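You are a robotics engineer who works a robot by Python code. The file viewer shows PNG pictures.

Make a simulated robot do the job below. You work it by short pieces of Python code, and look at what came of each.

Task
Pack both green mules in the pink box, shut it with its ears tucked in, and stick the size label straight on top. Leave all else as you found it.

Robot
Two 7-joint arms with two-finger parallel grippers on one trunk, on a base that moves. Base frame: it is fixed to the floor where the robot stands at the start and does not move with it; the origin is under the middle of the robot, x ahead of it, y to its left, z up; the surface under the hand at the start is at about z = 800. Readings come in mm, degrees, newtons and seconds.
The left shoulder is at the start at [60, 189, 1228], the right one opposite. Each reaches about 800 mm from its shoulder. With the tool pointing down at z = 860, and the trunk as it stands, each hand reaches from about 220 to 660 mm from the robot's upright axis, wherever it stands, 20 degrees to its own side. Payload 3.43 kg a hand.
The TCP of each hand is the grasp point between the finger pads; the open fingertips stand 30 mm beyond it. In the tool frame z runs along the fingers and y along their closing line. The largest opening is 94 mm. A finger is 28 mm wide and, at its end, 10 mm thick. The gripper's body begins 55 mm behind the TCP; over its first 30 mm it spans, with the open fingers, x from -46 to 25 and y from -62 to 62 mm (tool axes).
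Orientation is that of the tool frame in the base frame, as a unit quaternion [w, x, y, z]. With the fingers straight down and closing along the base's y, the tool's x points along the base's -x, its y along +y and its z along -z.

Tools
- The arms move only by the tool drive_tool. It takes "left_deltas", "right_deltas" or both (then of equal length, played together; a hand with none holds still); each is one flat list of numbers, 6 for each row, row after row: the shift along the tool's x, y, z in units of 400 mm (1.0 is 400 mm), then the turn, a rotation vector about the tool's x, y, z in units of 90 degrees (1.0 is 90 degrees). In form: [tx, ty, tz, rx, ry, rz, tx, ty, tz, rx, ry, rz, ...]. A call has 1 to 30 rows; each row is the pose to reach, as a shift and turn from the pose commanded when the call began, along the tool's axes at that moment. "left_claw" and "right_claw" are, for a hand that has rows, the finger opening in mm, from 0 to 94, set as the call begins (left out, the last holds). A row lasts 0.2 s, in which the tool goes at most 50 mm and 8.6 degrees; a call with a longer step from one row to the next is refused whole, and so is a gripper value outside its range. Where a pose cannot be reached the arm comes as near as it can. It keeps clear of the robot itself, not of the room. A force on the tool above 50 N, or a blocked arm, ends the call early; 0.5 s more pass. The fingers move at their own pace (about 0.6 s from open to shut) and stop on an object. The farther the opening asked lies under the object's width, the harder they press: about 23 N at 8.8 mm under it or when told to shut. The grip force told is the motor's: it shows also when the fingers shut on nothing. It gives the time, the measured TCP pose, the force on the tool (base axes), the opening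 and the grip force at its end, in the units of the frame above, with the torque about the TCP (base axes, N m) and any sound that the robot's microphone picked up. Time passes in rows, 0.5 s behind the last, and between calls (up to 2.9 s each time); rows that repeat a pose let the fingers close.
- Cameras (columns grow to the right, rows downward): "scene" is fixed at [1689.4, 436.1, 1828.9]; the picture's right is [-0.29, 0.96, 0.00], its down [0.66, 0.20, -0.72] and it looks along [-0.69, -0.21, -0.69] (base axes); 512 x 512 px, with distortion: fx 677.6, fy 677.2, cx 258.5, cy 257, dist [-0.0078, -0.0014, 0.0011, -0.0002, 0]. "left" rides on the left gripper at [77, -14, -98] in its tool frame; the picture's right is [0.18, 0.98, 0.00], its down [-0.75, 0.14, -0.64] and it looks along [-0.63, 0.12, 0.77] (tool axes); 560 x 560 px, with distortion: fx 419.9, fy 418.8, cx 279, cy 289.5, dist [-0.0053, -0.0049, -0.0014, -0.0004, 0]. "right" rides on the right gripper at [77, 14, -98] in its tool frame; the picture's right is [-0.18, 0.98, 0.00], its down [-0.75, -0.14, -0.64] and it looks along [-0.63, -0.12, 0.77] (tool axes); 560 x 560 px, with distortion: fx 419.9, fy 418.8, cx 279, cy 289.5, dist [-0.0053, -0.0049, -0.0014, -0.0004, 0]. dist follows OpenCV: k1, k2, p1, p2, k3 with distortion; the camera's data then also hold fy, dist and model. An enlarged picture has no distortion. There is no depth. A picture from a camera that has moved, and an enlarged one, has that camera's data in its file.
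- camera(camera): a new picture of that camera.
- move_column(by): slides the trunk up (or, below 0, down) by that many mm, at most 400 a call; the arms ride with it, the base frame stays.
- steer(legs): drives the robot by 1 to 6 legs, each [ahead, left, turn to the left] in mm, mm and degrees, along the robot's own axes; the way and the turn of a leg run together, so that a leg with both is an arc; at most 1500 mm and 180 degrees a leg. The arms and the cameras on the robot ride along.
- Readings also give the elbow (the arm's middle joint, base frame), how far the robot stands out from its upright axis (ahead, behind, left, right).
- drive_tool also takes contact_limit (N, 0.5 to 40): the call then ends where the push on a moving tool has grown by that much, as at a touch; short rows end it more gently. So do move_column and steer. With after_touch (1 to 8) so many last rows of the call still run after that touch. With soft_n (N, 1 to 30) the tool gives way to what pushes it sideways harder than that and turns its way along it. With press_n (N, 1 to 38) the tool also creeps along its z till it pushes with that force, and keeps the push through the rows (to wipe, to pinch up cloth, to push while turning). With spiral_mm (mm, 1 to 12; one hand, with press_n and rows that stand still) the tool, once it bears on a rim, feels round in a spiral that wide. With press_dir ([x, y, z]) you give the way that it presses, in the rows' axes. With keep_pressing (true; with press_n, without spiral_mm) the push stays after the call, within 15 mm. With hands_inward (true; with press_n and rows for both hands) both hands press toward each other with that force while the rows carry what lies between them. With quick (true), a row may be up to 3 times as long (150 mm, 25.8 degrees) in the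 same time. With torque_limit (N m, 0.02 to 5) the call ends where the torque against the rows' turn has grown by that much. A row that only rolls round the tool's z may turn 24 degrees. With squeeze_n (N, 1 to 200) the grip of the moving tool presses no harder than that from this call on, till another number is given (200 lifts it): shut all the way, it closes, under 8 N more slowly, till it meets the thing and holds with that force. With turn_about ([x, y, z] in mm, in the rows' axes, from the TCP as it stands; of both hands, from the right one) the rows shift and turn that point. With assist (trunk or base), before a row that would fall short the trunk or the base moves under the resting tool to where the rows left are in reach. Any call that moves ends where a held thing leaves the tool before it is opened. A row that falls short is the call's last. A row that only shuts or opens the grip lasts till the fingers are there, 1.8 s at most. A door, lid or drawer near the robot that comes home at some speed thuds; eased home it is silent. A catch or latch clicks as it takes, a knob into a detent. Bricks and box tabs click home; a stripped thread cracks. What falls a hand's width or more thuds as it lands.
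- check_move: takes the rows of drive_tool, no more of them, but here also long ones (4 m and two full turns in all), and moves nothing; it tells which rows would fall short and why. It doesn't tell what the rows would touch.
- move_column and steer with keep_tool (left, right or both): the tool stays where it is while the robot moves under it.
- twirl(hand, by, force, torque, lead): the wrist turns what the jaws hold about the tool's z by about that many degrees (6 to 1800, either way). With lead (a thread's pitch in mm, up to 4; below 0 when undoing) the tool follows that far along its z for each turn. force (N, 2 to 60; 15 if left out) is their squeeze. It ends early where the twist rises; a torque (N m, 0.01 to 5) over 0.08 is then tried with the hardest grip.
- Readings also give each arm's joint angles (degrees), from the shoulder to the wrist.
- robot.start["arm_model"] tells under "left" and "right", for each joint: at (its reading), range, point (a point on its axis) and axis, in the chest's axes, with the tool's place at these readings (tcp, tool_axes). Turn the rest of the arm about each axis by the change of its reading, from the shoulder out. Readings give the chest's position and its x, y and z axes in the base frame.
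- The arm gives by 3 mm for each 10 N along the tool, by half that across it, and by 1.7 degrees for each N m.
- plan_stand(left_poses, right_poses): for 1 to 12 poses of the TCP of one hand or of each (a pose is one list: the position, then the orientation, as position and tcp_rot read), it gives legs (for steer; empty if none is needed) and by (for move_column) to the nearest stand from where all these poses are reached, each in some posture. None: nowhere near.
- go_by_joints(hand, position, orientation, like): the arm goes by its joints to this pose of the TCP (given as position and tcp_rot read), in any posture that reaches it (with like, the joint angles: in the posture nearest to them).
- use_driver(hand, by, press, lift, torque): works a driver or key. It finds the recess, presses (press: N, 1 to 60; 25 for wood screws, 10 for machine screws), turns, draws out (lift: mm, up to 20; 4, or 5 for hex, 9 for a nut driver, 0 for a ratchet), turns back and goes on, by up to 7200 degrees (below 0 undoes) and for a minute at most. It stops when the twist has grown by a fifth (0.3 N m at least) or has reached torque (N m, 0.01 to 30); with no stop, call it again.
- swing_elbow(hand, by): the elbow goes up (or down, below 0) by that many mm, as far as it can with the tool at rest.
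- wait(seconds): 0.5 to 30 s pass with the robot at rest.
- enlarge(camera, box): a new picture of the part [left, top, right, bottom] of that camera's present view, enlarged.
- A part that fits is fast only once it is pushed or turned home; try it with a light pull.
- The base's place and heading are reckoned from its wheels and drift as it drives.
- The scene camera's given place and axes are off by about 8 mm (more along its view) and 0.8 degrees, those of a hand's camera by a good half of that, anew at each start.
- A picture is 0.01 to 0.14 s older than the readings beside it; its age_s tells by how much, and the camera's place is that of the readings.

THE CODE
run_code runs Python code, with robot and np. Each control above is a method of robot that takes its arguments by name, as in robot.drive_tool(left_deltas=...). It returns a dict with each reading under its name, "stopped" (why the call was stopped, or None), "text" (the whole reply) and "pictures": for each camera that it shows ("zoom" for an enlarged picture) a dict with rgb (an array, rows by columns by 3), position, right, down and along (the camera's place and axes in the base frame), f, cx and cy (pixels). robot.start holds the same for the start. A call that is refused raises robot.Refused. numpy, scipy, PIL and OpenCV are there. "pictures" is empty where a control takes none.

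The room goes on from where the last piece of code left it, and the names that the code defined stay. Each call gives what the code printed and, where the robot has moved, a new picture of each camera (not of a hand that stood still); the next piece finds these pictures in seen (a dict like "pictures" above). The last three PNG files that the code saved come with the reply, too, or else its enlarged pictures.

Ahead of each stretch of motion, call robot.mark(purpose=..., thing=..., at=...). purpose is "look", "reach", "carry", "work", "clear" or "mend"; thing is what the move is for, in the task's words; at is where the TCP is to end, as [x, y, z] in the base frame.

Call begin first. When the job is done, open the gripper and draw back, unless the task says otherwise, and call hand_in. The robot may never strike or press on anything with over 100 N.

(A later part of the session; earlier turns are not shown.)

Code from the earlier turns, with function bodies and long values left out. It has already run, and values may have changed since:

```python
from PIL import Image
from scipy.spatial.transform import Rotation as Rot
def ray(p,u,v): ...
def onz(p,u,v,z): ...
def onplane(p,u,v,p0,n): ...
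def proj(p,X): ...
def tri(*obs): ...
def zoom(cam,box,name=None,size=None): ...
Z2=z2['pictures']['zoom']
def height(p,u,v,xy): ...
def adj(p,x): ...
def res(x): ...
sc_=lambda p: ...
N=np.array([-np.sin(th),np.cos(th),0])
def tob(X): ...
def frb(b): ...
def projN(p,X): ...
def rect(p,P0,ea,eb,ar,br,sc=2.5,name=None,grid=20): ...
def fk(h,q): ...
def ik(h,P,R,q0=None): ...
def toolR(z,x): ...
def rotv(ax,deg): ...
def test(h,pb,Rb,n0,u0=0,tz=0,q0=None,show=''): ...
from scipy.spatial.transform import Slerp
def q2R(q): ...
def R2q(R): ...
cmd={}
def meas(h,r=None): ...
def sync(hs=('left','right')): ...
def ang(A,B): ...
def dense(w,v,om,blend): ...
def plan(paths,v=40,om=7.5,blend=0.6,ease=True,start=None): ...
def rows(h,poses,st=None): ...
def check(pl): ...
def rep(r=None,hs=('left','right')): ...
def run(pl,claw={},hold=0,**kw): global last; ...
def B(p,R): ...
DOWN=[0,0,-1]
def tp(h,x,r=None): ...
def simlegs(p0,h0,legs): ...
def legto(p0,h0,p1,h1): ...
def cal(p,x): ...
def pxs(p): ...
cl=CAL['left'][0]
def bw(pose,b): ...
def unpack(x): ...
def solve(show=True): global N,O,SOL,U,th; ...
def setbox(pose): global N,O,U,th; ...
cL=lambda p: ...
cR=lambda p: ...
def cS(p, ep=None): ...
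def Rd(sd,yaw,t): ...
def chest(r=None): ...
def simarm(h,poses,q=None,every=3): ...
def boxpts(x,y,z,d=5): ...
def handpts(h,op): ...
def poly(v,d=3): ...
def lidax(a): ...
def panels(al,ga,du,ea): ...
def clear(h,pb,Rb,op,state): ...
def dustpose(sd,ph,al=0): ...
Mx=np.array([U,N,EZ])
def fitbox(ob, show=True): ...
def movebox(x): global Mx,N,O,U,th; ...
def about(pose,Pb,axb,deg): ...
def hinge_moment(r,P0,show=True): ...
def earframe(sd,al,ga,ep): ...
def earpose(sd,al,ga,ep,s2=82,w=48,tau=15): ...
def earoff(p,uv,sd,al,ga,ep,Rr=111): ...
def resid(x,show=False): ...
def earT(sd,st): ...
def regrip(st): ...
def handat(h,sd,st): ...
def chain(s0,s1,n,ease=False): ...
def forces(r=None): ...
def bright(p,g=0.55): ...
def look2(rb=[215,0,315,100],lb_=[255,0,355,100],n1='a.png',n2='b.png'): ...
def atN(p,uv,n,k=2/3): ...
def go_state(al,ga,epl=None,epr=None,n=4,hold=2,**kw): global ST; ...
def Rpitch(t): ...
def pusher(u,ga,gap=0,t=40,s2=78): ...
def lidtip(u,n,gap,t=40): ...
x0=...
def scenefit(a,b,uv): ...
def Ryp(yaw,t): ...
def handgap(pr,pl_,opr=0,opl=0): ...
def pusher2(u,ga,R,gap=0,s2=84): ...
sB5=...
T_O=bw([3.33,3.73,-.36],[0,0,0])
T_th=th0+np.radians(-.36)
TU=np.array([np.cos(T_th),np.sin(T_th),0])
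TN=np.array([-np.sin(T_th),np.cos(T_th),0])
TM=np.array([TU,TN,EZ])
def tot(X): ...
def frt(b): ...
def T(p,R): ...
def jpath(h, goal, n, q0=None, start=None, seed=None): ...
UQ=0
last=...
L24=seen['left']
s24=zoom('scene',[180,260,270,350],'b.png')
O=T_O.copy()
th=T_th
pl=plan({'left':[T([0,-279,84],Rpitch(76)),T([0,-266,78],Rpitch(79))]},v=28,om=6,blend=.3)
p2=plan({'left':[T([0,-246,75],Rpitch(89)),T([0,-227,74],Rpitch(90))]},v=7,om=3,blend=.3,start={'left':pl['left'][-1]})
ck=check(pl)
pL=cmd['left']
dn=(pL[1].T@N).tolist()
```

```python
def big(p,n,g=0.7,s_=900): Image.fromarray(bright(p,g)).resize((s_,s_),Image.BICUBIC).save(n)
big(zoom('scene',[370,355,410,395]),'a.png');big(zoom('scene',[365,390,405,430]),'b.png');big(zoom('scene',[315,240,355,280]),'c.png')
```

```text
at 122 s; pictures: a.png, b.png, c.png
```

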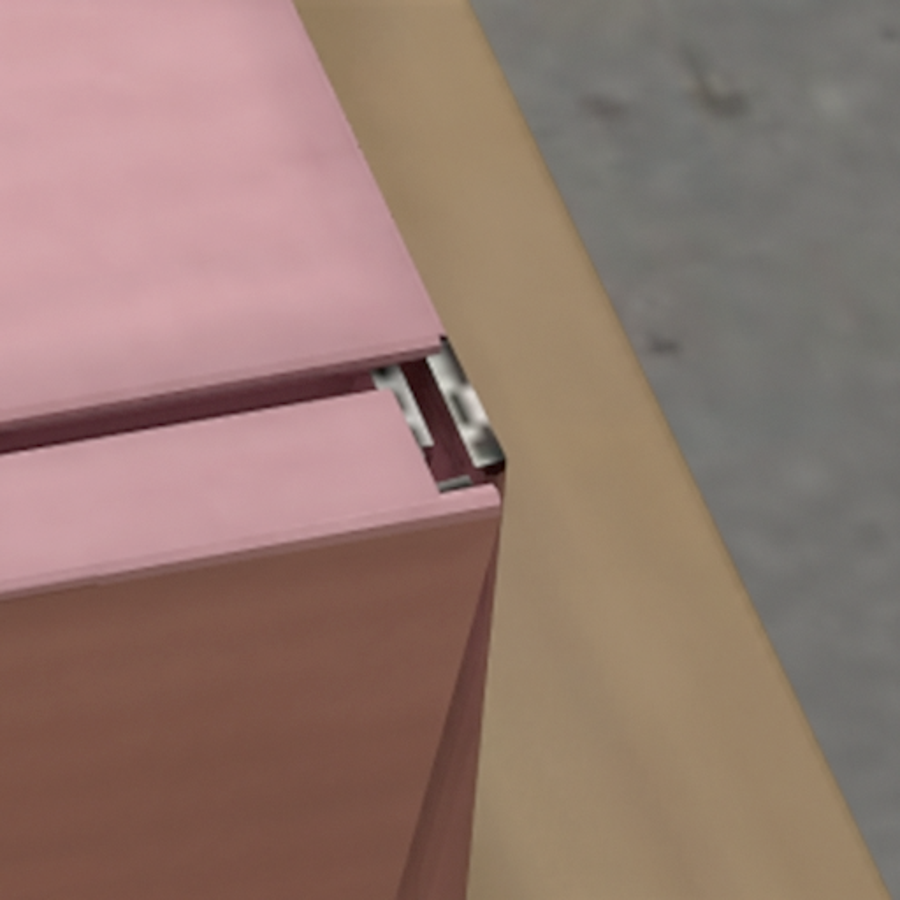

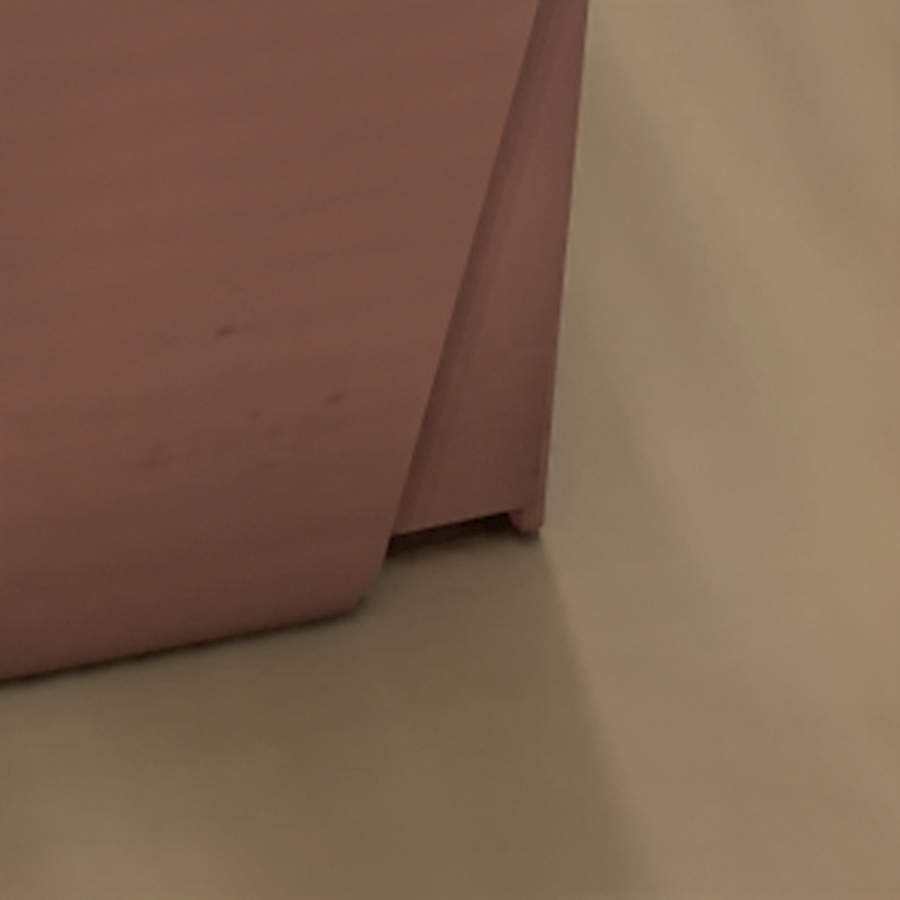

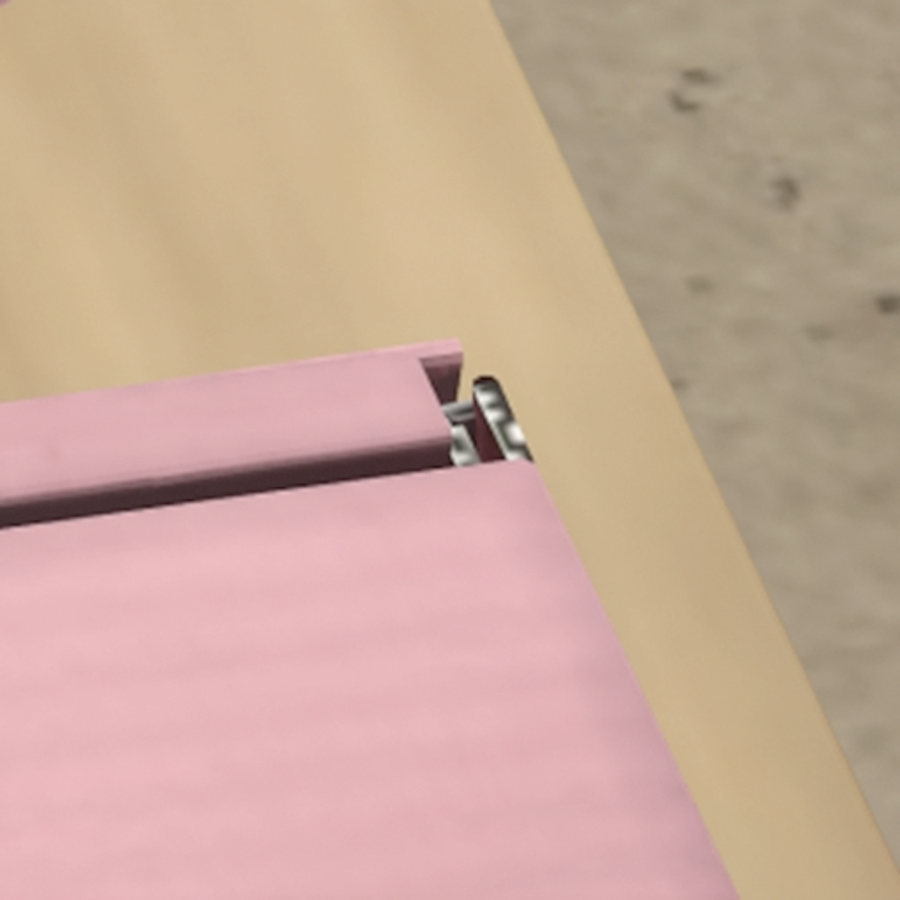

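```python
pm,Rm=meas('left');print(tot(pm),tot(cmd['left'][0]))
sync(['left']);pL=cmd['left']
tgt=(pL[0]+[0,0,-8]-1.5*TN,rotv(TU,3)@pL[1]);print((TM@tgt[1])[:,2])
pl=plan({'left':[tgt]},v=4,om=1.5,ease=False);ck=check(pl);print(ck)
if 'every row' in ck and (TM@tgt[1])[1,2]>0:
    run(pl);rep()
    pL=cmd['left'];dn=(pL[1].T@N).tolist()
    run({'left':[pL]*10},press_n=34,press_dir=dn);rep();print(forces());print(last['text'][-500:])
    print(tot(meas('left')[0]),tot(meas('right')[0]))
    sA8=zoom('scene',[255,350,405,445],'a.png');big(zoom('scene',[365,390,405,430]),'b.png')
```

```text
[   0.7 -215.2   80.5] [  -0. -227.   74.]
[-0.  0. -1.]
every row is in reach
t 123.1 stopped None {}
  left box [  -5.6 -216.2   74.1] err [-1.3 -0.3  1.6] 0.6 F(U,N,z) [  0.5 -20.6   5.9] T [-0.31, -0.01, 0.0] open 70.8 0.5 q [-18, 86, -7, 55, 1, 48, 20]
  right box [-20.8  38.7  39.9] err [-5.3  5.4  0.6] 0.8 F(U,N,z) [ 0.3 17.2  3. ] T [-0.01, -0.03, 0.25] open 0.2 17.7 q [-26, 52, 70, 84, -15, -80, -8]
t 125.3 stopped None {}
  left box [  -5.9 -210.3   73.6] err [-4.4  4.7  1.1] 1.6 F(U,N,z) [ -1.  -33.3   3.8] T [-0.42, -0.27, -0.02] open 70.8 0.3 q [-18, 83, -6, 59, 1, 44, 20]
  right box [-21.9  43.4  38.8] err [-8.5  9.  -0.5] 1.3 F(U,N,z) [ 0.6 28.4  4.8] T [0.06, -0.06, 0.49] open 0.2 17.7 q [-26, 52, 71, 85, -16, -80, -8]
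{'left': array([  0.5, -29.4,   2.8]), 'right': array([ 0. , 24.9,  4.2])}
t_torque: [0.08, -0.03, 0.49]
right_opening: 0.2
right_gripper_force: 17.7
right_joint angles: [-26.0, 51.7, 70.7, 84.8, -15.8, -80.5, -8.3]
right_elbow: [710.7, 420.8, 1214.4]
left joints allow a turn about the tool's z of: [190.0, -150.0]
trunk travel left (down, up): [-804.0, 186.0]
robot x, y, heading: [663.5, 703.1, -63.1]
stands out: [618.0, 249.0, 272.0, 277.0]
chest position: [661.9, 704.1, 1231.9]
chest axes: [[0.4504, -0.8928, -0.0023], [0.8928, 0.4504, 0.0001], [0.0009, -0.0021, 1.0]]
[  -0.9 -210.4   73.6] [-16.9  43.3  38.8]
at 125 s; pictures: scene, right, left, a.png, b.png
```

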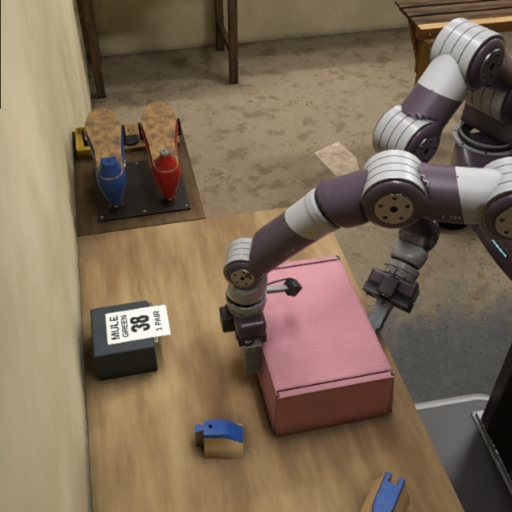

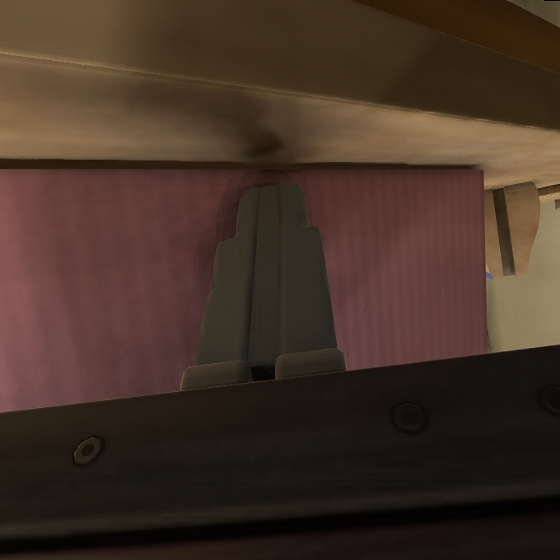

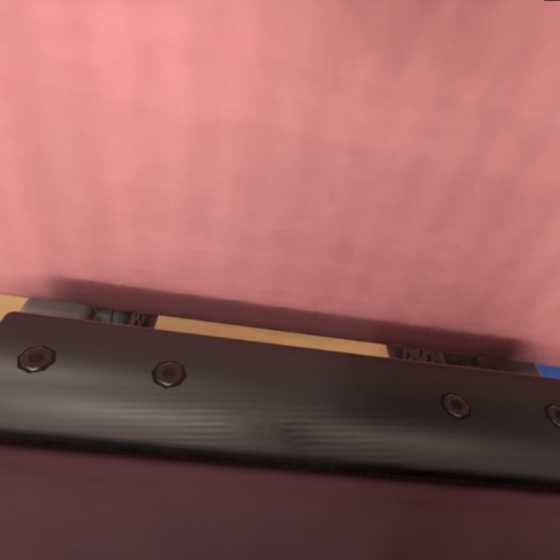

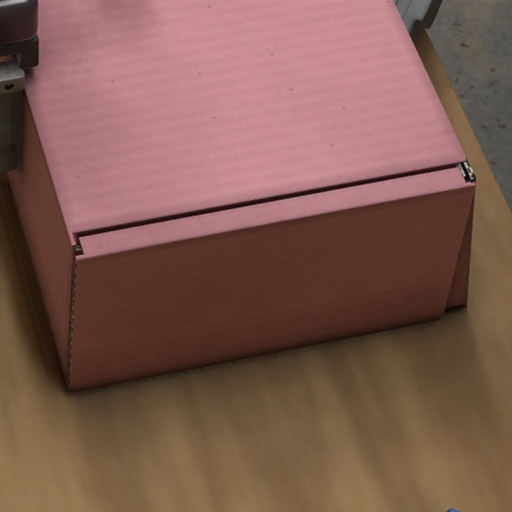

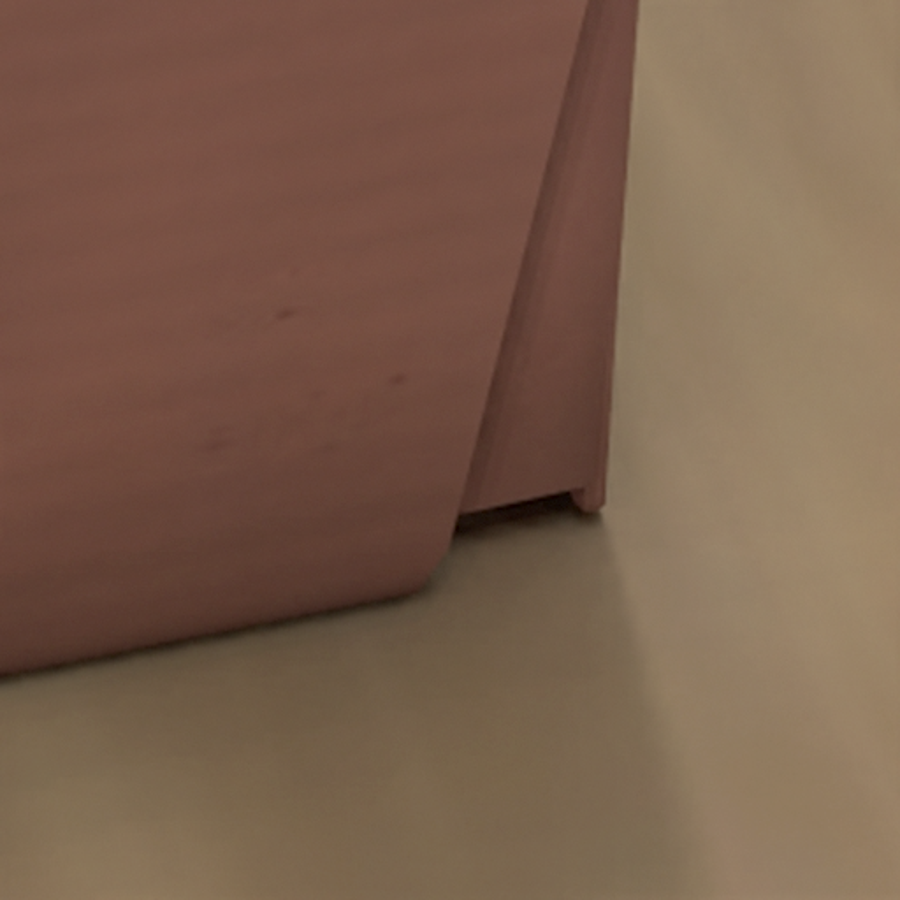

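```python
pm,Rm=meas('left');cmd['left']=(pm+5*TN,rotv(TU,0.7)@Rm)
# where the finger's raised lips begin
P_,R_=cl[2]
for uv in [(220,95),(275,322),(262,352),(300,312)]: print('lip',R_.T@(onplane(cL(cl[1]),*uv,P_+R_@[14,0,0],R_[:,0])-P_))
def Rlab(psi=45,tilt=0):
    a=np.radians(psi);return rotv([1,0,0],tilt)@toolR([np.sin(a),-np.cos(a),0],[-np.cos(a),-np.sin(a),0])
Rl=Rlab();print(Rl)
DROP=110
tipc=np.array([-95,-355,70.3]);Pl=tipc-30*Rl[:,2];pre=Pl-45*Rl[:,2]
p0=tot(cmd['right'][0]);R0=TM@cmd['right'][1];SL=Slerp([0,1],Rot.from_matrix([R0,Rl]))
wr=[T(p0+[-5,26,4],R0),T([-70,60,110],SL(.12).as_matrix()),T([-150,-40,185],SL(.45).as_matrix()),T(pre+[0,0,DROP],Rl)]
Rw=toolR(DOWN,[1,0,0])
wl=[T([0,-228,78],Rpitch(90)),T([5,-228,170],Rpitch(90)),T([90,-150,320],Rw)]
pl=plan({'left':wl,'right':wr},v=40,om=8,blend=.4)
for (p,R),pr in zip(pl['left'],pl['right']): print(tot(p).round(0),tot(pr[0]).round(0),round(handgap(pr,(p,R),30,70)),clear('left',tob(p)-[0,5,0],Mx@R,70,(90,83,90,90)),clear('right',tob(pr[0])-[0,5,0],Mx@pr[1],30,(90,83,90,90)))
print(check(pl));qr=simarm('right',pl['right']);simarm('left',pl['left'],every=6)
q_=test('right',pre,Rl,352.6,tz=-DROP,q0=qr);test('right',Pl,Rl,352.6,tz=-DROP,q0=q_)
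print(clear('right',pre-[5,5,0],Rl,30,(90,83,90,90)),clear('right',Pl-[5,5,0],Rl,30,(90,83,90,90)))
```

```text
lip [14.  42.5 30.3]
lip [14.  38.3  0.8]
lip [14.  36.5 -2.8]
lip [14.  40.3  2.4]
[[-0.7  0.   0.7]
 [-0.7  0.  -0.7]
 [ 0.  -1.   0. ]]
[   0. -222.   83.] [-20.  48.  45.] 184 {'fingers-lid': 12, 'fingers-tray': 11, 'body-lid': 24, 'body-tray': 23} {'fingers-flap': 1, 'fingers-tray': 3, 'fingers-table': 16}
[   2. -228.  116.] [-38.  58.  68.] 201 {'fingers-lid': 18, 'fingers-tray': 18} {'fingers-flap': 5, 'fingers-tray': 12}
[   4. -228.  153.] [-59.  59.  96.] 208 {'fingers-lid': 20, 'fingers-tray': 19} {'fingers-lid': 23, 'fingers-flap': 9, 'fingers-tray': 13}
[   9. -224.  177.] [-79.  47. 119.] 202 {} {'fingers-lid': 4, 'fingers-flap': 3, 'fingers-tray': 3}
[  16. -218.  190.] [-98.  25. 136.] 192 {} {'fingers-lid': 2, 'fingers-flap': 8, 'fingers-dust': 22, 'fingers-tray': 5}
[  24. -211.  203.] [-116.    3.  153.] 172 {} {'fingers-lid': 4, 'fingers-flap': 8, 'fingers-tray': 5}
[  31. -204.  216.] [-134.  -20.  170.] 162 {} {'fingers-lid': 20}
[  38. -198.  228.] [-148.  -46.  183.] 159 {} {}
[  45. -191.  241.] [-150.  -80.  184.] 146 {} {}
[  52. -184.  254.] [-149. -116.  184.] 143 {} {}
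[  60. -178.  267.] [-149. -152.  183.] 156 {} {}
[  67. -171.  279.] [-149. -188.  182.] 181 {} {}
[  74. -165.  292.] [-149. -223.  182.] 205 {} {}
[  81. -158.  305.] [-148. -259.  181.] 218 {} {}
[  87. -153.  315.] [-148. -288.  181.] 233 {} {}
[  90. -150.  320.] [-148. -302.  180.] 242 {} {}
right hand would fall short: row 4, 5, 6, 7, 8 (row 4: the arm would meet the robot's body; short by 33.0 mm and 6.0 degrees; another posture of the arm reaches the last pose; with assist the robot looks for a place from which the rows are in reach)
0 err 0.0 dq 2 [-27.  51.  72.  85. -14. -83.  -9.] tcp [-25.  49.  45.] wrist [-137.  174.  162.] elb [-96.  85. 416.]
3 err 0.0 dq 10 [ -3.  36.  76.  99. -32. -87. -35.] tcp [-84.  48. 119.] wrist [-194.  188.  220.] elb [-193.   74.  468.]
6 err 0.0 dq 5 [ 16.  28.  72.  98. -50. -80. -51.] tcp [-139.  -20.  170.] wrist [-251.  135.  244.] elb [-267.   87.  512.]
9 err 0.0 dq 7 [ 15.  35.  65.  82. -53. -78. -58.] tcp [-154. -116.  184.] wrist [-274.   44.  228.] elb [-267.   70.  499.]
12 err 0.0 dq 8 [ 12.  54.  52.  58. -57. -76. -62.] tcp [-154. -223.  182.] wrist [-287.  -68.  198.] elb [-261.   38.  448.]
15 err 0.0 dq 5 [ 11.  75.  35.  37. -62. -73. -61.] tcp [-153. -302.  180.] wrist [-298. -157.  180.] elb [-259.   17.  387.]
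0 err 0.0 dq 5 [-18.  85.  -7.  54.   0.  48.  20.] tcp [  -5. -222.   83.] wrist [  -5. -223.  288.] elb [ 72. -13. 445.]
6 err 0.0 dq 8 [-16.  62.  -7.  76.   0.  49. -10.] tcp [  26. -204.  216.] wrist [  26. -204.  421.] elb [ 94.  12. 572.]
12 err 0.0 dq 8 [-12.  45.  -7.  92.   0.  49. -59.] tcp [  69. -164.  292.] wrist [  69. -165.  497.] elb [124.  57. 647.]
15 err 0.0 dq 3 [-10.  40.  -7.  96.   0.  51. -78.] tcp [  85. -150.  320.] wrist [  85. -150.  525.] elb [135.  76. 669.]
 right n0 352.6 tz -110 err 0.0 [ 13.  73.  37.  38. -62. -74. -62.] elbow [-254.   12.  281.] wrist [-293. -157.   70.]
 right n0 352.6 tz -110 err 0.0 [  8.  80.  30.  33. -60. -68. -58.] elbow [-233.    3.  262.] wrist [-261. -189.   70.]
{'body-table': 22} {'body-table': 22}
at 125 s; pictures: scene
```

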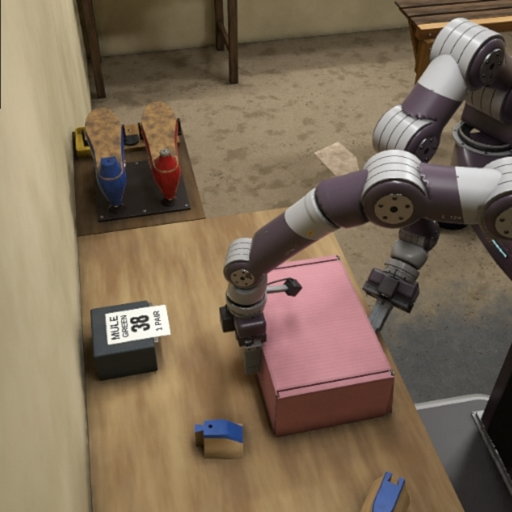

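```python
x1=scenefit(sA8,sB5,[(475,185),(441,318),(69,391),(77,259),None,None]);movebox(x1-x0);print(tot(O),np.degrees(th-T_th))
wr=[T(p0+[-8,30,3],R0),T([-180,62,62],SL(.1).as_matrix()),T([-215,-30,125],SL(.45).as_matrix()),T([-190,-190,175],SL(.85).as_matrix()),T(pre+[0,0,DROP],Rl)]
pl=plan({'left':wl,'right':wr},v=40,om=8,blend=.35)
for (p,R),pr in zip(pl['left'],pl['right']): print(tot(p).round(0),tot(pr[0]).round(0),round(handgap(pr,(p,R),30,70)),clear('left',tob(p),Mx@R,70,(90,83,90,90)),clear('right',tob(pr[0]),Mx@pr[1],30,(90,83,90,90)))
print(check(pl));qr=simarm('right',pl['right'])
for tilt in (12,25):
    Rt=Rlab(45,tilt);far=np.array([3,-157,117]);tip=far+rotv([1,0,0],tilt)@[0,104,0];Pp=tip-30*Rt[:,2]
    p3=plan({'right':[T(Pp+[0,0,40],Rt),T(Pp,Rt)]},start={'right':pl['right'][-1]})
    print(tilt,Pp,check({'right':pl['right']+p3['right']}),clear('right',tob(frt(Pp)),Mx@TM.T@Rt,0,(90,83,90,90)));simarm('right',p3['right'][-1:],qr)
```

```text
shift [-1.06, 6.99, 0.03] res [0.8 0.3 0.7 0.3]
[3.4 7.2 0. ] -0.15921756607842508
[  -0. -220.   80.] [-21.  51.  42.] 186 {'fingers-lid': 13, 'fingers-tray': 12, 'body-lid': 21, 'body-tray': 21} {'fingers-flap': 1, 'fingers-tray': 3, 'fingers-table': 13}
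[   2. -228.  106.] [-51.  61.  46.] 214 {'fingers-lid': 20, 'fingers-tray': 20} {'fingers-flap': 4, 'fingers-tray': 13, 'fingers-table': 17}
[   3. -228.  137.] [-88.  62.  51.] 238 {'fingers-lid': 20, 'fingers-tray': 20} {'fingers-flap': 4, 'fingers-tray': 13, 'fingers-table': 21}
[   6. -227.  166.] [-125.   62.   55.] 260 {} {'fingers-flap': 5, 'fingers-ear': 15, 'fingers-tray': 13, 'fingers-table': 25}
[  11. -223.  180.] [-162.   62.   60.] 272 {} {'fingers-flap': 13, 'fingers-ear': 12, 'fingers-tray': 15}
[  17. -217.  191.] [-184.   51.   70.] 270 {} {'fingers-flap': 23, 'fingers-ear': 23, 'fingers-tray': 23}
[  23. -212.  201.] [-192.   30.   84.] 256 {} {'fingers-flap': 13, 'fingers-ear': 13, 'fingers-tray': 14}
[  29. -206.  212.] [-200.   10.   98.] 246 {} {'fingers-flap': 18, 'fingers-ear': 16, 'fingers-tray': 11}
[  35. -201.  223.] [-208.  -11.  112.] 241 {} {'fingers-ear': 25, 'fingers-tray': 19}
[  41. -195.  233.] [-213.  -34.  125.] 232 {} {}
[  47. -190.  244.] [-210.  -64.  136.] 218 {} {'fingers-tray': 23}
[  53. -184.  254.] [-205.  -95.  145.] 209 {} {'fingers-tray': 22}
[  59. -179.  265.] [-200. -127.  155.] 208 {} {'fingers-tray': 24}
[  65. -173.  276.] [-195. -158.  165.] 214 {} {}
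[  71. -168.  286.] [-189. -190.  174.] 226 {} {}
[  77. -162.  297.] [-177. -224.  177.] 233 {} {}
[  83. -157.  307.] [-164. -260.  178.] 233 {} {}
[  88. -152.  316.] [-153. -288.  180.] 237 {} {}
[  90. -150.  320.] [-148. -302.  180.] 242 {} {}
every row is in reach
0 err 0.0 dq 2 [-27.  52.  72.  85. -14. -83.  -8.] tcp [-25.  44.  42.] wrist [-138.  169.  158.] elb [-96.  78. 412.]
3 err 0.0 dq 18 [ 21.  50.  75.  87. -51. -75. -36.] tcp [-129.   54.   55.] wrist [-240.  186.  166.] elb [-284.   80.  414.]
6 err 0.0 dq 3 [ 39.  45.  71.  86. -69. -69. -46.] tcp [-196.   23.   84.] wrist [-306.  167.  178.] elb [-353.  113.  441.]
9 err 0.0 dq 3 [ 35.  42.  69.  80. -70. -75. -54.] tcp [-216.  -41.  125.] wrist [-331.  116.  190.] elb [-342.  101.  462.]
12 err 0.0 dq 5 [ 24.  46.  64.  68. -65. -79. -61.] tcp [-203. -134.  155.] wrist [-328.   25.  189.] elb [-307.   67.  458.]
15 err 0.0 dq 6 [ 16.  58.  52.  51. -63. -78. -64.] tcp [-180. -232.  177.] wrist [-318.  -81.  187.] elb [-280.   35.  431.]
18 err 0.0 dq 4 [ 11.  75.  37.  34. -62. -72. -60.] tcp [-151. -310.  180.] wrist [-296. -165.  180.] elb [-257.   12.  384.]
12 [-18.2 -34.5 143. ] every row is in reach {'fingers-lid': 11, 'fingers-flap': 22, 'fingers-tray': 20, 'body-lid': 2, 'body-flap': 1, 'body-tray': 1, 'wrist-lid': 21, 'wrist-flap': 19, 'wrist-tray': 20, 'cam-lid': 2, 'cam-flap': 7, 'cam-dust': 1, 'cam-ear': 9, 'cam-tray': 2}
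0 err 0.0 dq 46 [-10.  46.  70.  81. -37. -95. -92.] tcp [-21. -42. 143.] wrist [-167.  100.  173.] elb [-160.   55.  442.]
25 [-18.2 -43.5 169.9] every row is in reach {'body-lid': 21, 'body-flap': 24, 'body-tray': 22, 'cam-tray': 24}
0 err 0.0 dq 60 [ -9.  36.  63.  95. -38. -83. -80.] tcp [-21. -51. 170.] wrist [-167.   80.  231.] elb [-163.   51.  502.]
at 125 s; pictures: scene
```

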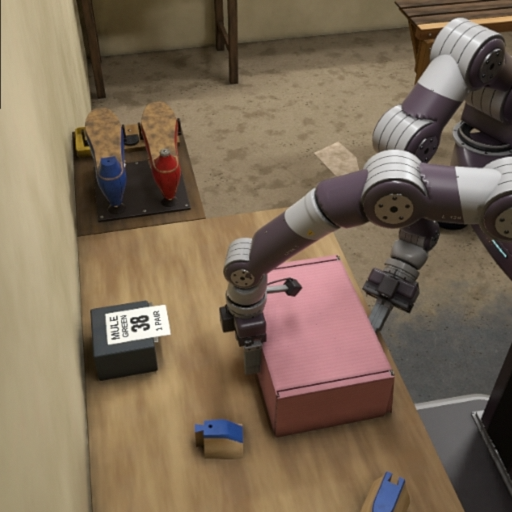

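```python
wr=[T(p0+[-8,33,3],R0),T([-180,66,62],SL(.1).as_matrix()),T([-220,-30,125],SL(.45).as_matrix()),T([-190,-190,175],SL(.85).as_matrix()),T(pre+[0,0,DROP],Rl)]
pl=plan({'left':wl,'right':wr},v=40,om=8,blend=.35)
first={'left':[T([0,-221,74],Rpitch(90))],'right':[T(p0+[-3,18,1],R0)]}
pl={h:first[h]+pl[h][1:] for h in pl}
ck=check(pl);print(ck)
if 'every row' in ck:
    robot.mark(purpose='clear',thing='pink box',at=pl['right'][8][0].tolist())
    run({h:pl[h][:9] for h in pl})
    if not last['stopped']:
        robot.mark(purpose='reach',thing='size label',at=frt(Pl).tolist())
        run({h:pl[h][9:] for h in pl},claw={'right':30,'left':0});rep()
    if not last['stopped']:
        last=robot.move_column(by=-DROP);cmd={h:(cmd[h][0]-[0,0,DROP],cmd[h][1]) for h in cmd};rep()
        print(tot(meas('right')[0]),tot(meas('left')[0]))
        sA9=zoom('scene',[255,350,405,445],'a.png');big(zoom('scene',[80,270,200,390]),'b.png',1)
```

```text
every row is in reach
t 131.5 stopped None {}
  left box [  88.4 -155.8  316.5] err [ 0.7  1.6 -3.5] 1.4 F(U,N,z) [-0.1  0.   0.6] T [-0.02, 0.02, 0.0] open 0.0 12.1 q [-10, 38, -4, 94, 0, 52, -78]
  right box [-150.8 -310.   182.6] err [-0.  -0.5  2.3] 0.5 F(U,N,z) [-0.6  0.6 -0.4] T [0.03, 0.02, -0.02] open 29.8 0.0 q [11, 72, 38, 35, -62, -72, -61]
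t 133.5 stopped None {}
  left box [  89.6 -155.   207.2] err [ 1.4  2.9 -2.8] 1.4 F(U,N,z) [-0.8  0.4  0.4] T [-0.02, 0.05, -0.01] open 0.0 11.6 q [-10, 38, -3, 94, 0, 52, -78]
  right box [-152.5 -308.7   73.6] err [-2.1 -0.2  3.3] 0.3 F(U,N,z) [-0.3 -0.3  0. ] T [0.01, -0.02, 0.01] open 29.8 0.0 q [11, 73, 38, 35, -62, -73, -61]
[-150.  -301.1   73.6] [  92.6 -148.1  207.2]
at 134 s; pictures: scene, right, left, a.png, b.png
```

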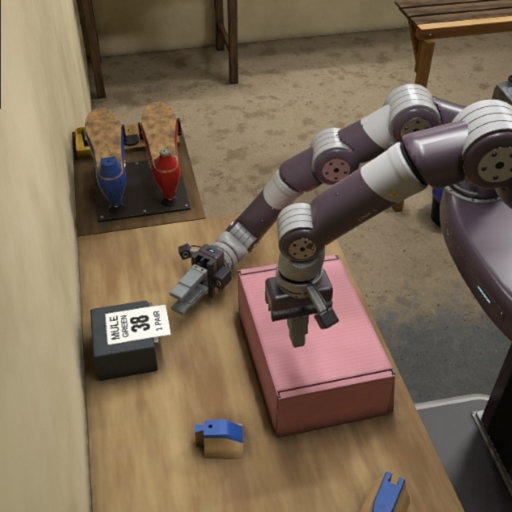

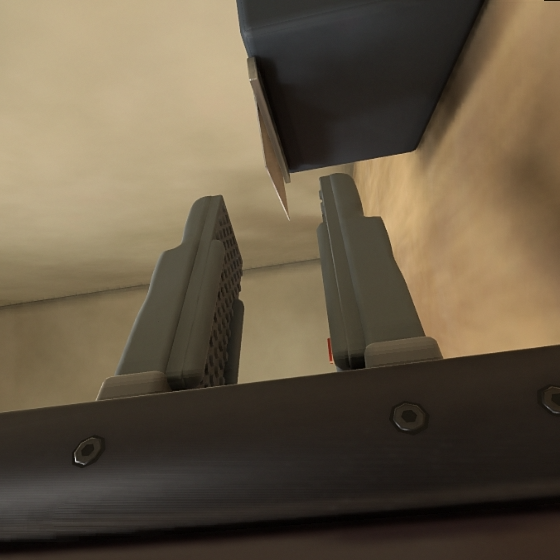

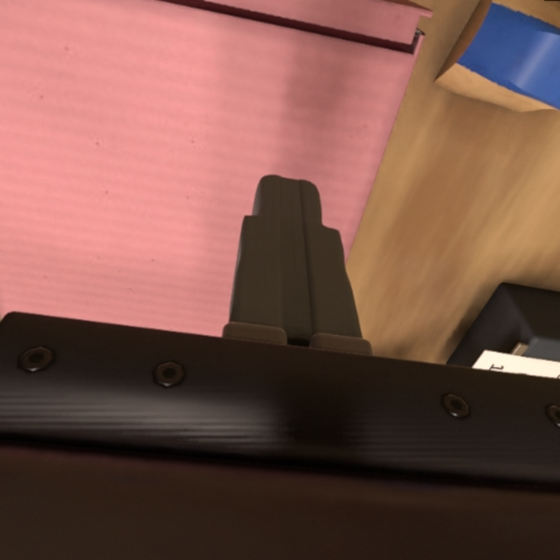

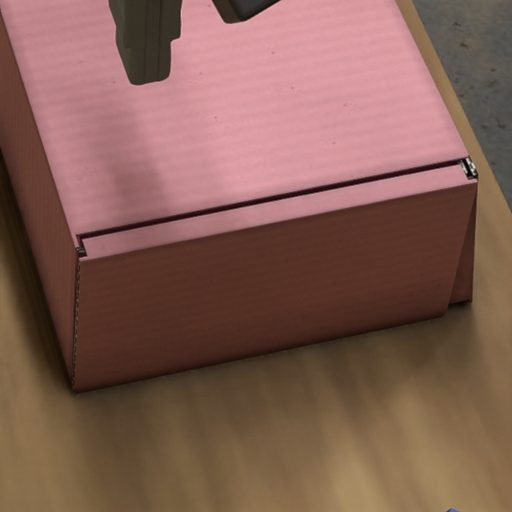

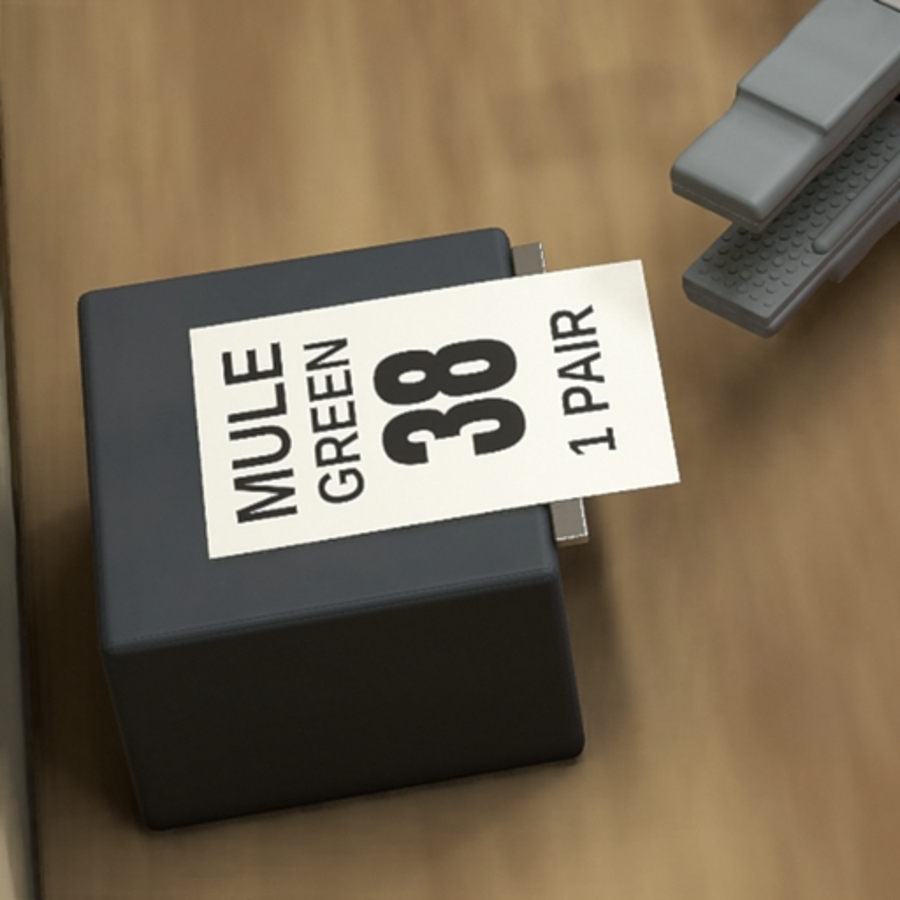

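```python
sync();r25=zoom('right',[190,45,370,225],'a.png');s25=zoom('scene',[140,270,225,355],'b.png');P25=meas('right')
print('finger corners in scene',[proj(cS(s25),tp('right',[a,b,30])) for a,b in[(14,-16),(-14,-16),(14,16),(-14,16)]])
```

```text
finger corners in scene [array([178.8, 141.2]), array([249.1, 176.3]), array([186.1, 209.4]), array([255.3, 244.5])]
at 134 s; pictures: a.png, b.png
```

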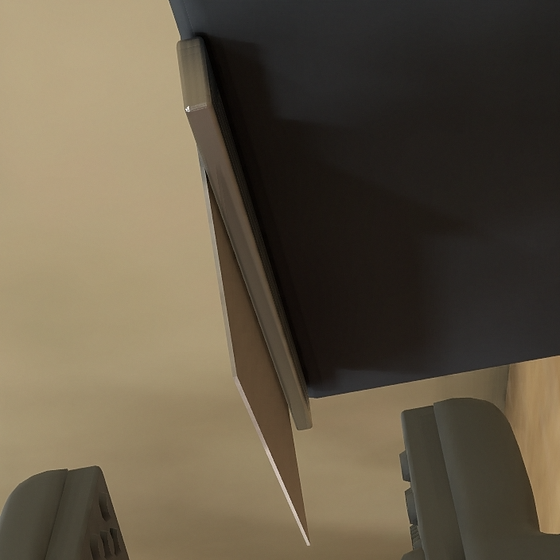

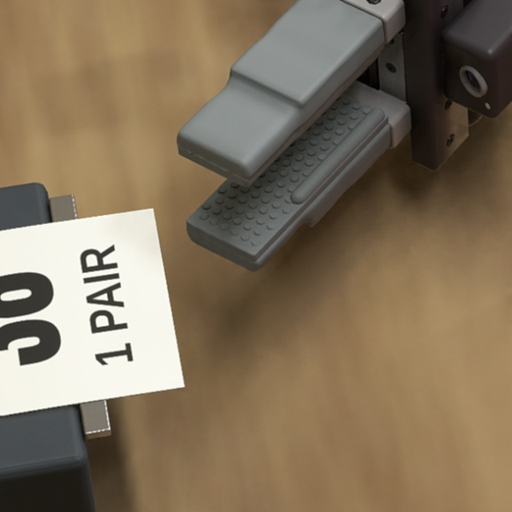

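```python
q=cR(r25)
for u0 in (-134,-131.5,-129): print(u0,tot(onplane(q,233,376,frt([u0,0,0]),TU)),tot(onplane(q,308,545,frt([u0+76,0,0]),TU)),'plate',tot(onplane(q,187,107,frt([u0-11.5,0,0]),TU)),tot(onplane(q,305,429,frt([u0+88,0,0]),TU)))
for ob in [((q,233,376),(cL(L24),33,156)),((q,233,376),(cS(s25),154,209)),((q,308,545),(cS(s25),185,387))]:
    X,e=tri(*ob);print(tot(X),e)
print(tot(meas('right')[0]),(TM@meas('right')[1]))
```

```text
-134 [-134.  -344.4   73. ] [ -58.  -345.5   73.1] plate [-145.5 -368.7   72.8] [ -46.  -369.9   71.9]
-131.5 [-131.5 -345.5   73.3] [ -55.5 -346.2   73.3] plate [-143.  -370.3   73.1] [ -43.5 -370.8   72. ]
-129 [-129.  -346.5   73.6] [ -53.  -346.9   73.5] plate [-140.5 -372.    73.4] [ -41.  -371.7   72.2]
[-131.1 -344.7   72.3] [1.3, 1.3]
[-128.3 -344.8   72.8] [2.0, 2.0]
[ -51.7 -345.1   73.1] [2.2, 2.2]
[-150.  -301.1   73.6] [[-0.7 -0.   0.7]
 [-0.7 -0.  -0.7]
 [ 0.  -1.  -0. ]]
at 134 s; pictures: none, as the robot has not moved
```

```python
Pl=np.array([-96,-356.5,73.0])-30*Rl[:,2]
robot.mark(purpose='reach',thing='size label',at=frt(Pl).tolist())
pl=plan({'right':[T(Pl,Rl)]},v=14);ck=check(pl);print(ck)
if 'every row' in ck:
    run(pl,hold=2);rep(hs=['right']);print(tot(meas('right')[0]))
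    r26=zoom('right',[190,45,400,255],'a.png');s26=zoom('scene',[125,280,210,365],'b.png')
```

```text
every row is in reach
t 135.0 stopped None {}
  right box [-118.6 -343.1   71.6] err [ 1.   0.2 -1.4] 0.2 F(U,N,z) [ 0.1 -0.3  0.5] T [-0.03, 0.01, 0.06] open 29.8 0.1 q [6, 81, 30, 28, -60, -67, -56]
[-116.2 -335.6   71.6]
at 135 s; pictures: scene, right, a.png, b.png
```

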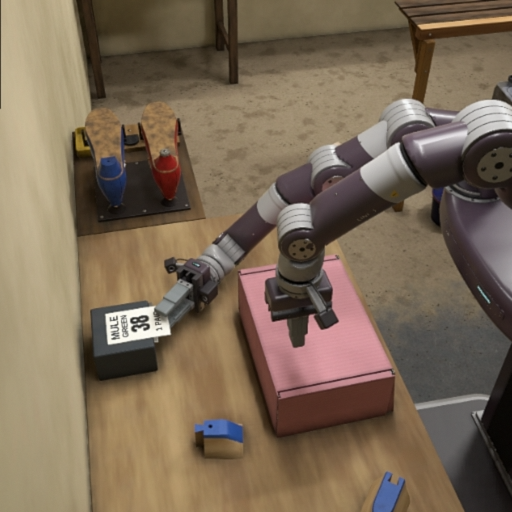

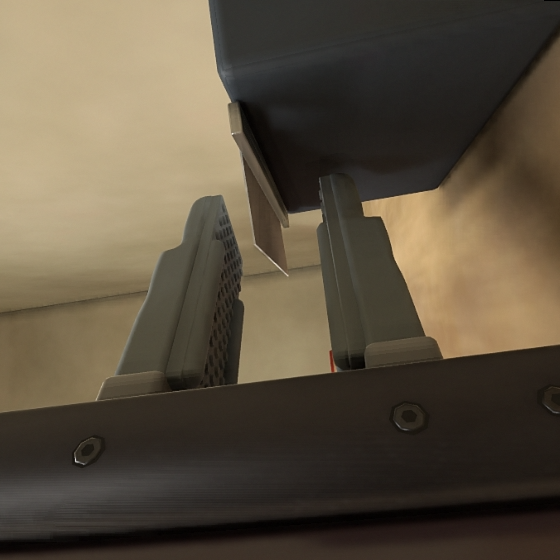

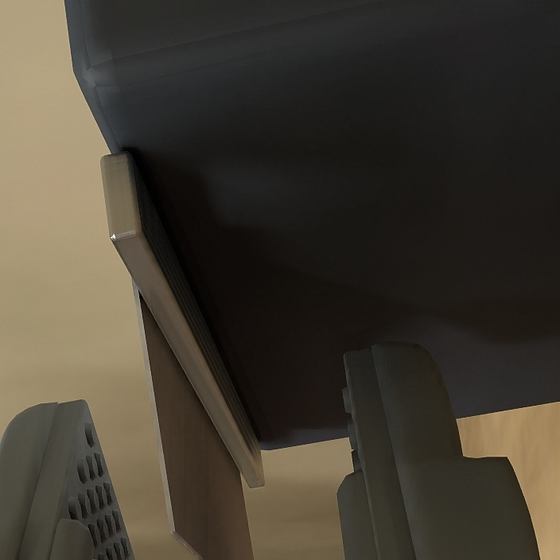

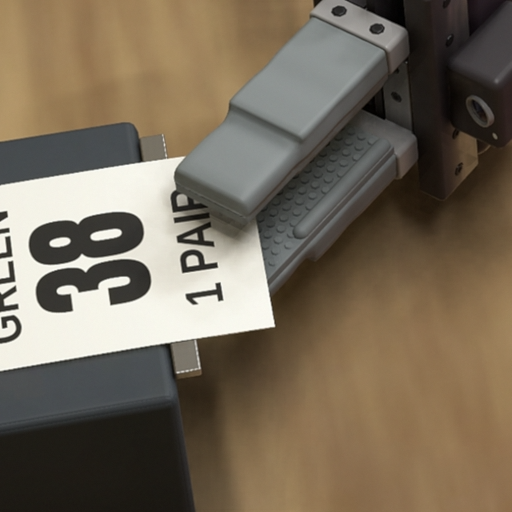

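```python
q=cR(r26);R26=seen['right']
X,e=tri((q,172,532),(cR(r25),233,376));print(tot(X),e,tot(onplane(q,172,532,frt([-131.3,0,0]),TU)),tot(onplane(cR(R26),289,276,frt([-55.3,0,0]),TU)))
zl=(tot(onplane(q,172,532,frt([-131.3,0,0]),TU))[2]+tot(onplane(cR(R26),289,276,frt([-55.3,0,0]),TU))[2])/2
dz=float(np.clip(zl-tot(meas('right')[0])[2],-2,2));print('dz',dz)
pr=(cmd['right'][0]+[0,0,dz],cmd['right'][1])
run({'right':[pr]},claw={'right':0},hold=3,squeeze_n=200);rep(hs=['right'])
PG=meas('right');s27=zoom('scene',[90,280,210,380],'a.png')
robot.mark(purpose='carry',thing='size label',at=frb([-20,-45,170]).tolist())
pl=plan({'right':[(pr[0]+6*TN+[0,0,6],pr[1]),(pr[0]+8*TN-4*TU+[0,0,22],pr[1])]},v=4,blend=.3,ease=False)
run(pl,hold=2,contact_limit=6);rep(hs=['right']);print(forces());s28=zoom('scene',[80,270,210,390],'b.png')
```

```text
[-133.6 -344.6   73.1] [0.0, 0.0] [-131.3 -345.1   73.5] [ -55.3 -345.9   72.9]
dz 1.6109013256801177
t 135.9 stopped None {}
  right box [-119.1 -343.6   74. ] err [ 0.8 -0.5 -0.6] 0.2 F(U,N,z) [ 0.3 -0.4  2.9] T [-0.05, 0.01, 0.03] open 4.2 22.5 q [6, 81, 30, 29, -60, -67, -56]
t: 137.1
left_position: [983.2, 307.1, 1006.7]
left_tcp_rot: [-0.012, 0.968, 0.25, 0.0]
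left_wrist_force: [0.1, -0.1, -1.0]
left_torque: [0.01, -0.01, -0.01]
left_opening: 0.0
left_gripper_force: 11.8
left_joint angles: [-10.2, 38.3, -3.4, 94.5, 0.0, 51.8, -77.6]
left_elbow: [918.8, 528.6, 1357.3]
right_position: [889.9, 46.8, 875.1]
right_tcp_rot: [0.426, -0.425, 0.565, -0.565]
right_wrist_force: [0.9, -0.8, 0.5]
right_torque: [-0.01, 0.03, 0.0]
right_opening: 4.2
right_gripper_force: 23.3
right_joint angles: [6.3, 79.2, 31.4, 29.8, -60.2, -67.7, -56.5]
right_elbow: [622.0, 292.6, 1062.4]
rig
t 137.1 stopped stopped in row 3 (right hand): the force on the tool changed by as much as was asked; the commanded pose now lies on the row's line, as far along as the tool got {}
  right box [-119.  -340.9   75.1] err [0. 0. 0.] 0.0 F(U,N,z) [ 0.4 -1.1  0.5] T [0.01, 0.03, 0.0] open 4.2 23.3 q [6, 79, 31, 30, -60, -68, -56]
{'left': array([ 0. , -0.1, -1. ]), 'right': array([ 0.4, -1.1,  0.5])}
at 137 s; pictures: scene, right, a.png, b.png
```

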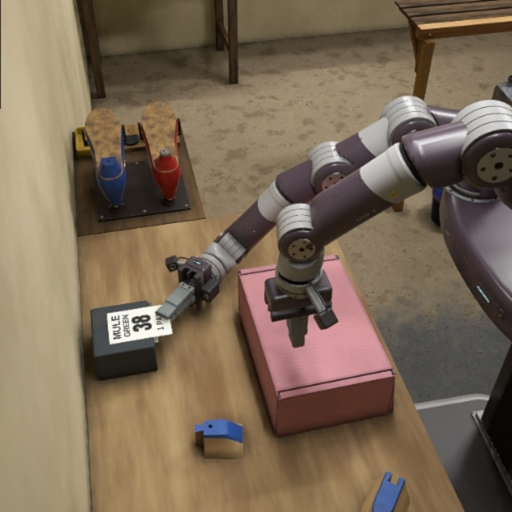

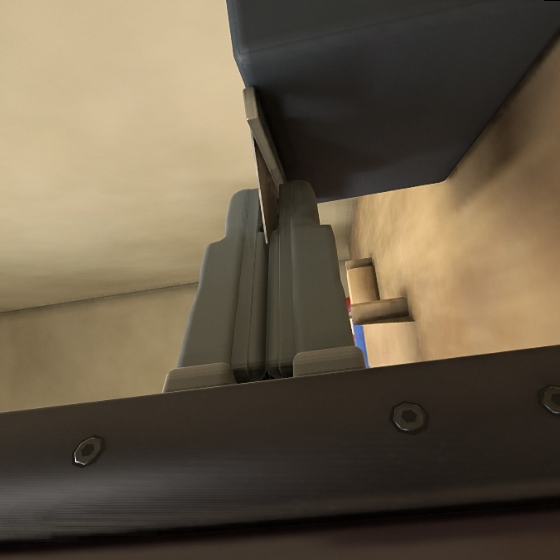

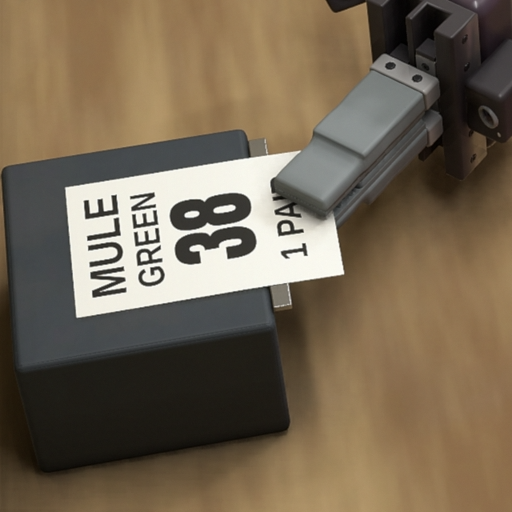

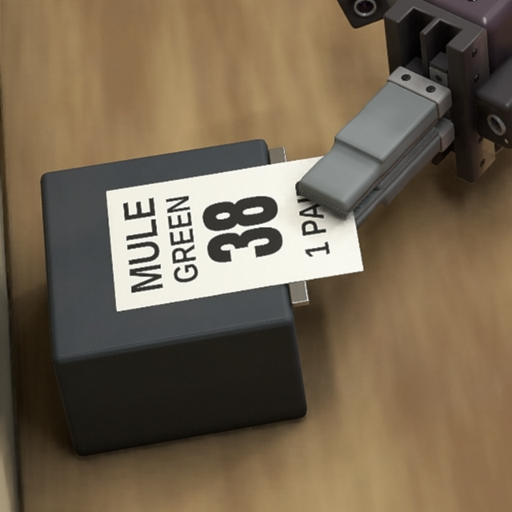

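```python
pr=cmd['right']
pl=plan({'right':[(pr[0]+8*TN-4*TU+[0,0,5],pr[1]),(pr[0]+14*TN-12*TU+[0,0,24],pr[1])]},v=4.5,blend=.3,ease=False)
run(pl,hold=2,contact_limit=9);rep(hs=['right']);print(forces());s28=zoom('scene',[80,260,210,390],'b.png')
```

```text
t 139.2 stopped None {}
  right box [-133.1 -325.    99.9] err [-2.7  0.7  0.8] 0.1 F(U,N,z) [ 0.2 -0.   0.4] T [-0.03, -0.02, 0.01] open 4.2 23.0 q [8, 69, 38, 36, -61, -70, -59]
{'left': array([-0. ,  0.7, -0.1]), 'right': array([-0. , -0.2, -0.1])}
at 139 s; pictures: scene, right, b.png
```

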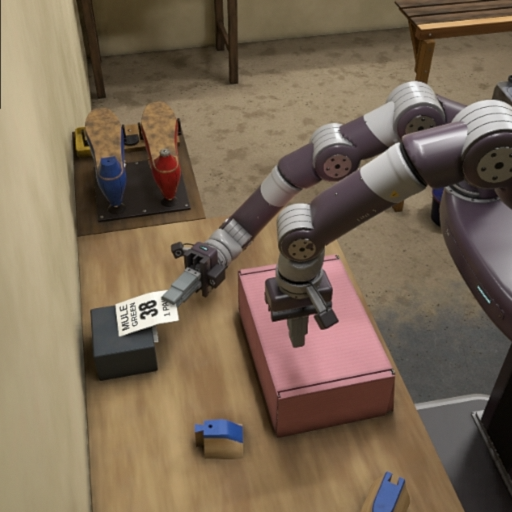

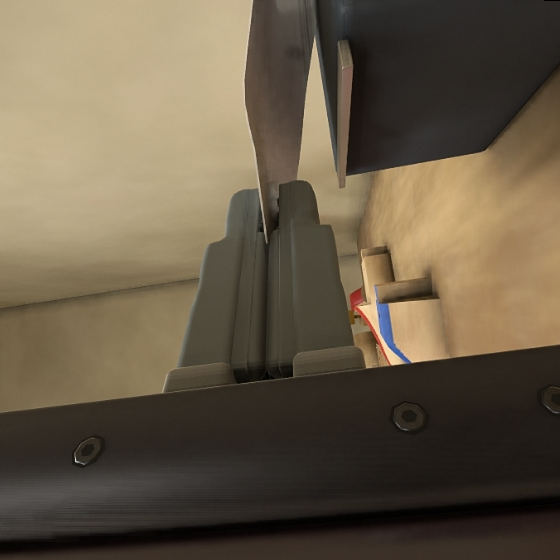

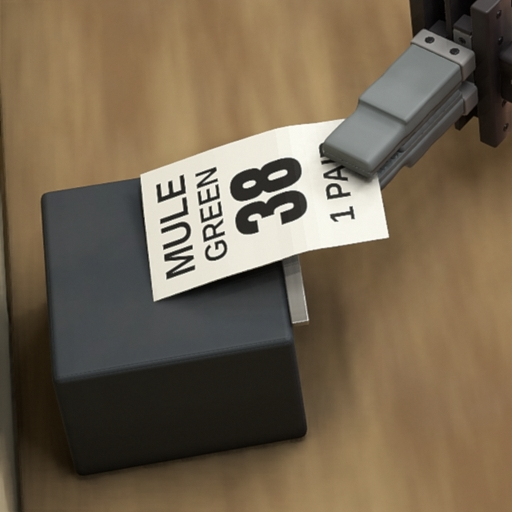

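```python
last=robot.move_column(by=DROP);cmd={h:(cmd[h][0]+[0,0,DROP],cmd[h][1]) for h in cmd};rep()
s29=zoom('scene',[90,220,200,330],'a.png');R29=robot.camera(camera='right')['pictures']['right'];P29=meas('right')
```

```text
t 141.1 stopped None {}
  left box [  88.6 -156.5  314.2] err [-0.2 -1.8 -3. ] 0.2 F(U,N,z) [-0.1  0.7  1.5] T [-0.03, 0.03, 0.0] open 0.0 11.4 q [-10, 38, -3, 94, 0, 52, -78]
  right box [-132.7 -325.2  209. ] err [-2.2  0.7 -0.1] 0.3 F(U,N,z) [ 0.9  0.1 -0.9] T [0.01, 0.0, 0.01] open 4.2 23.4 q [8, 69, 38, 36, -61, -70, -59]
at 141 s; pictures: scene, right, left, a.png
```

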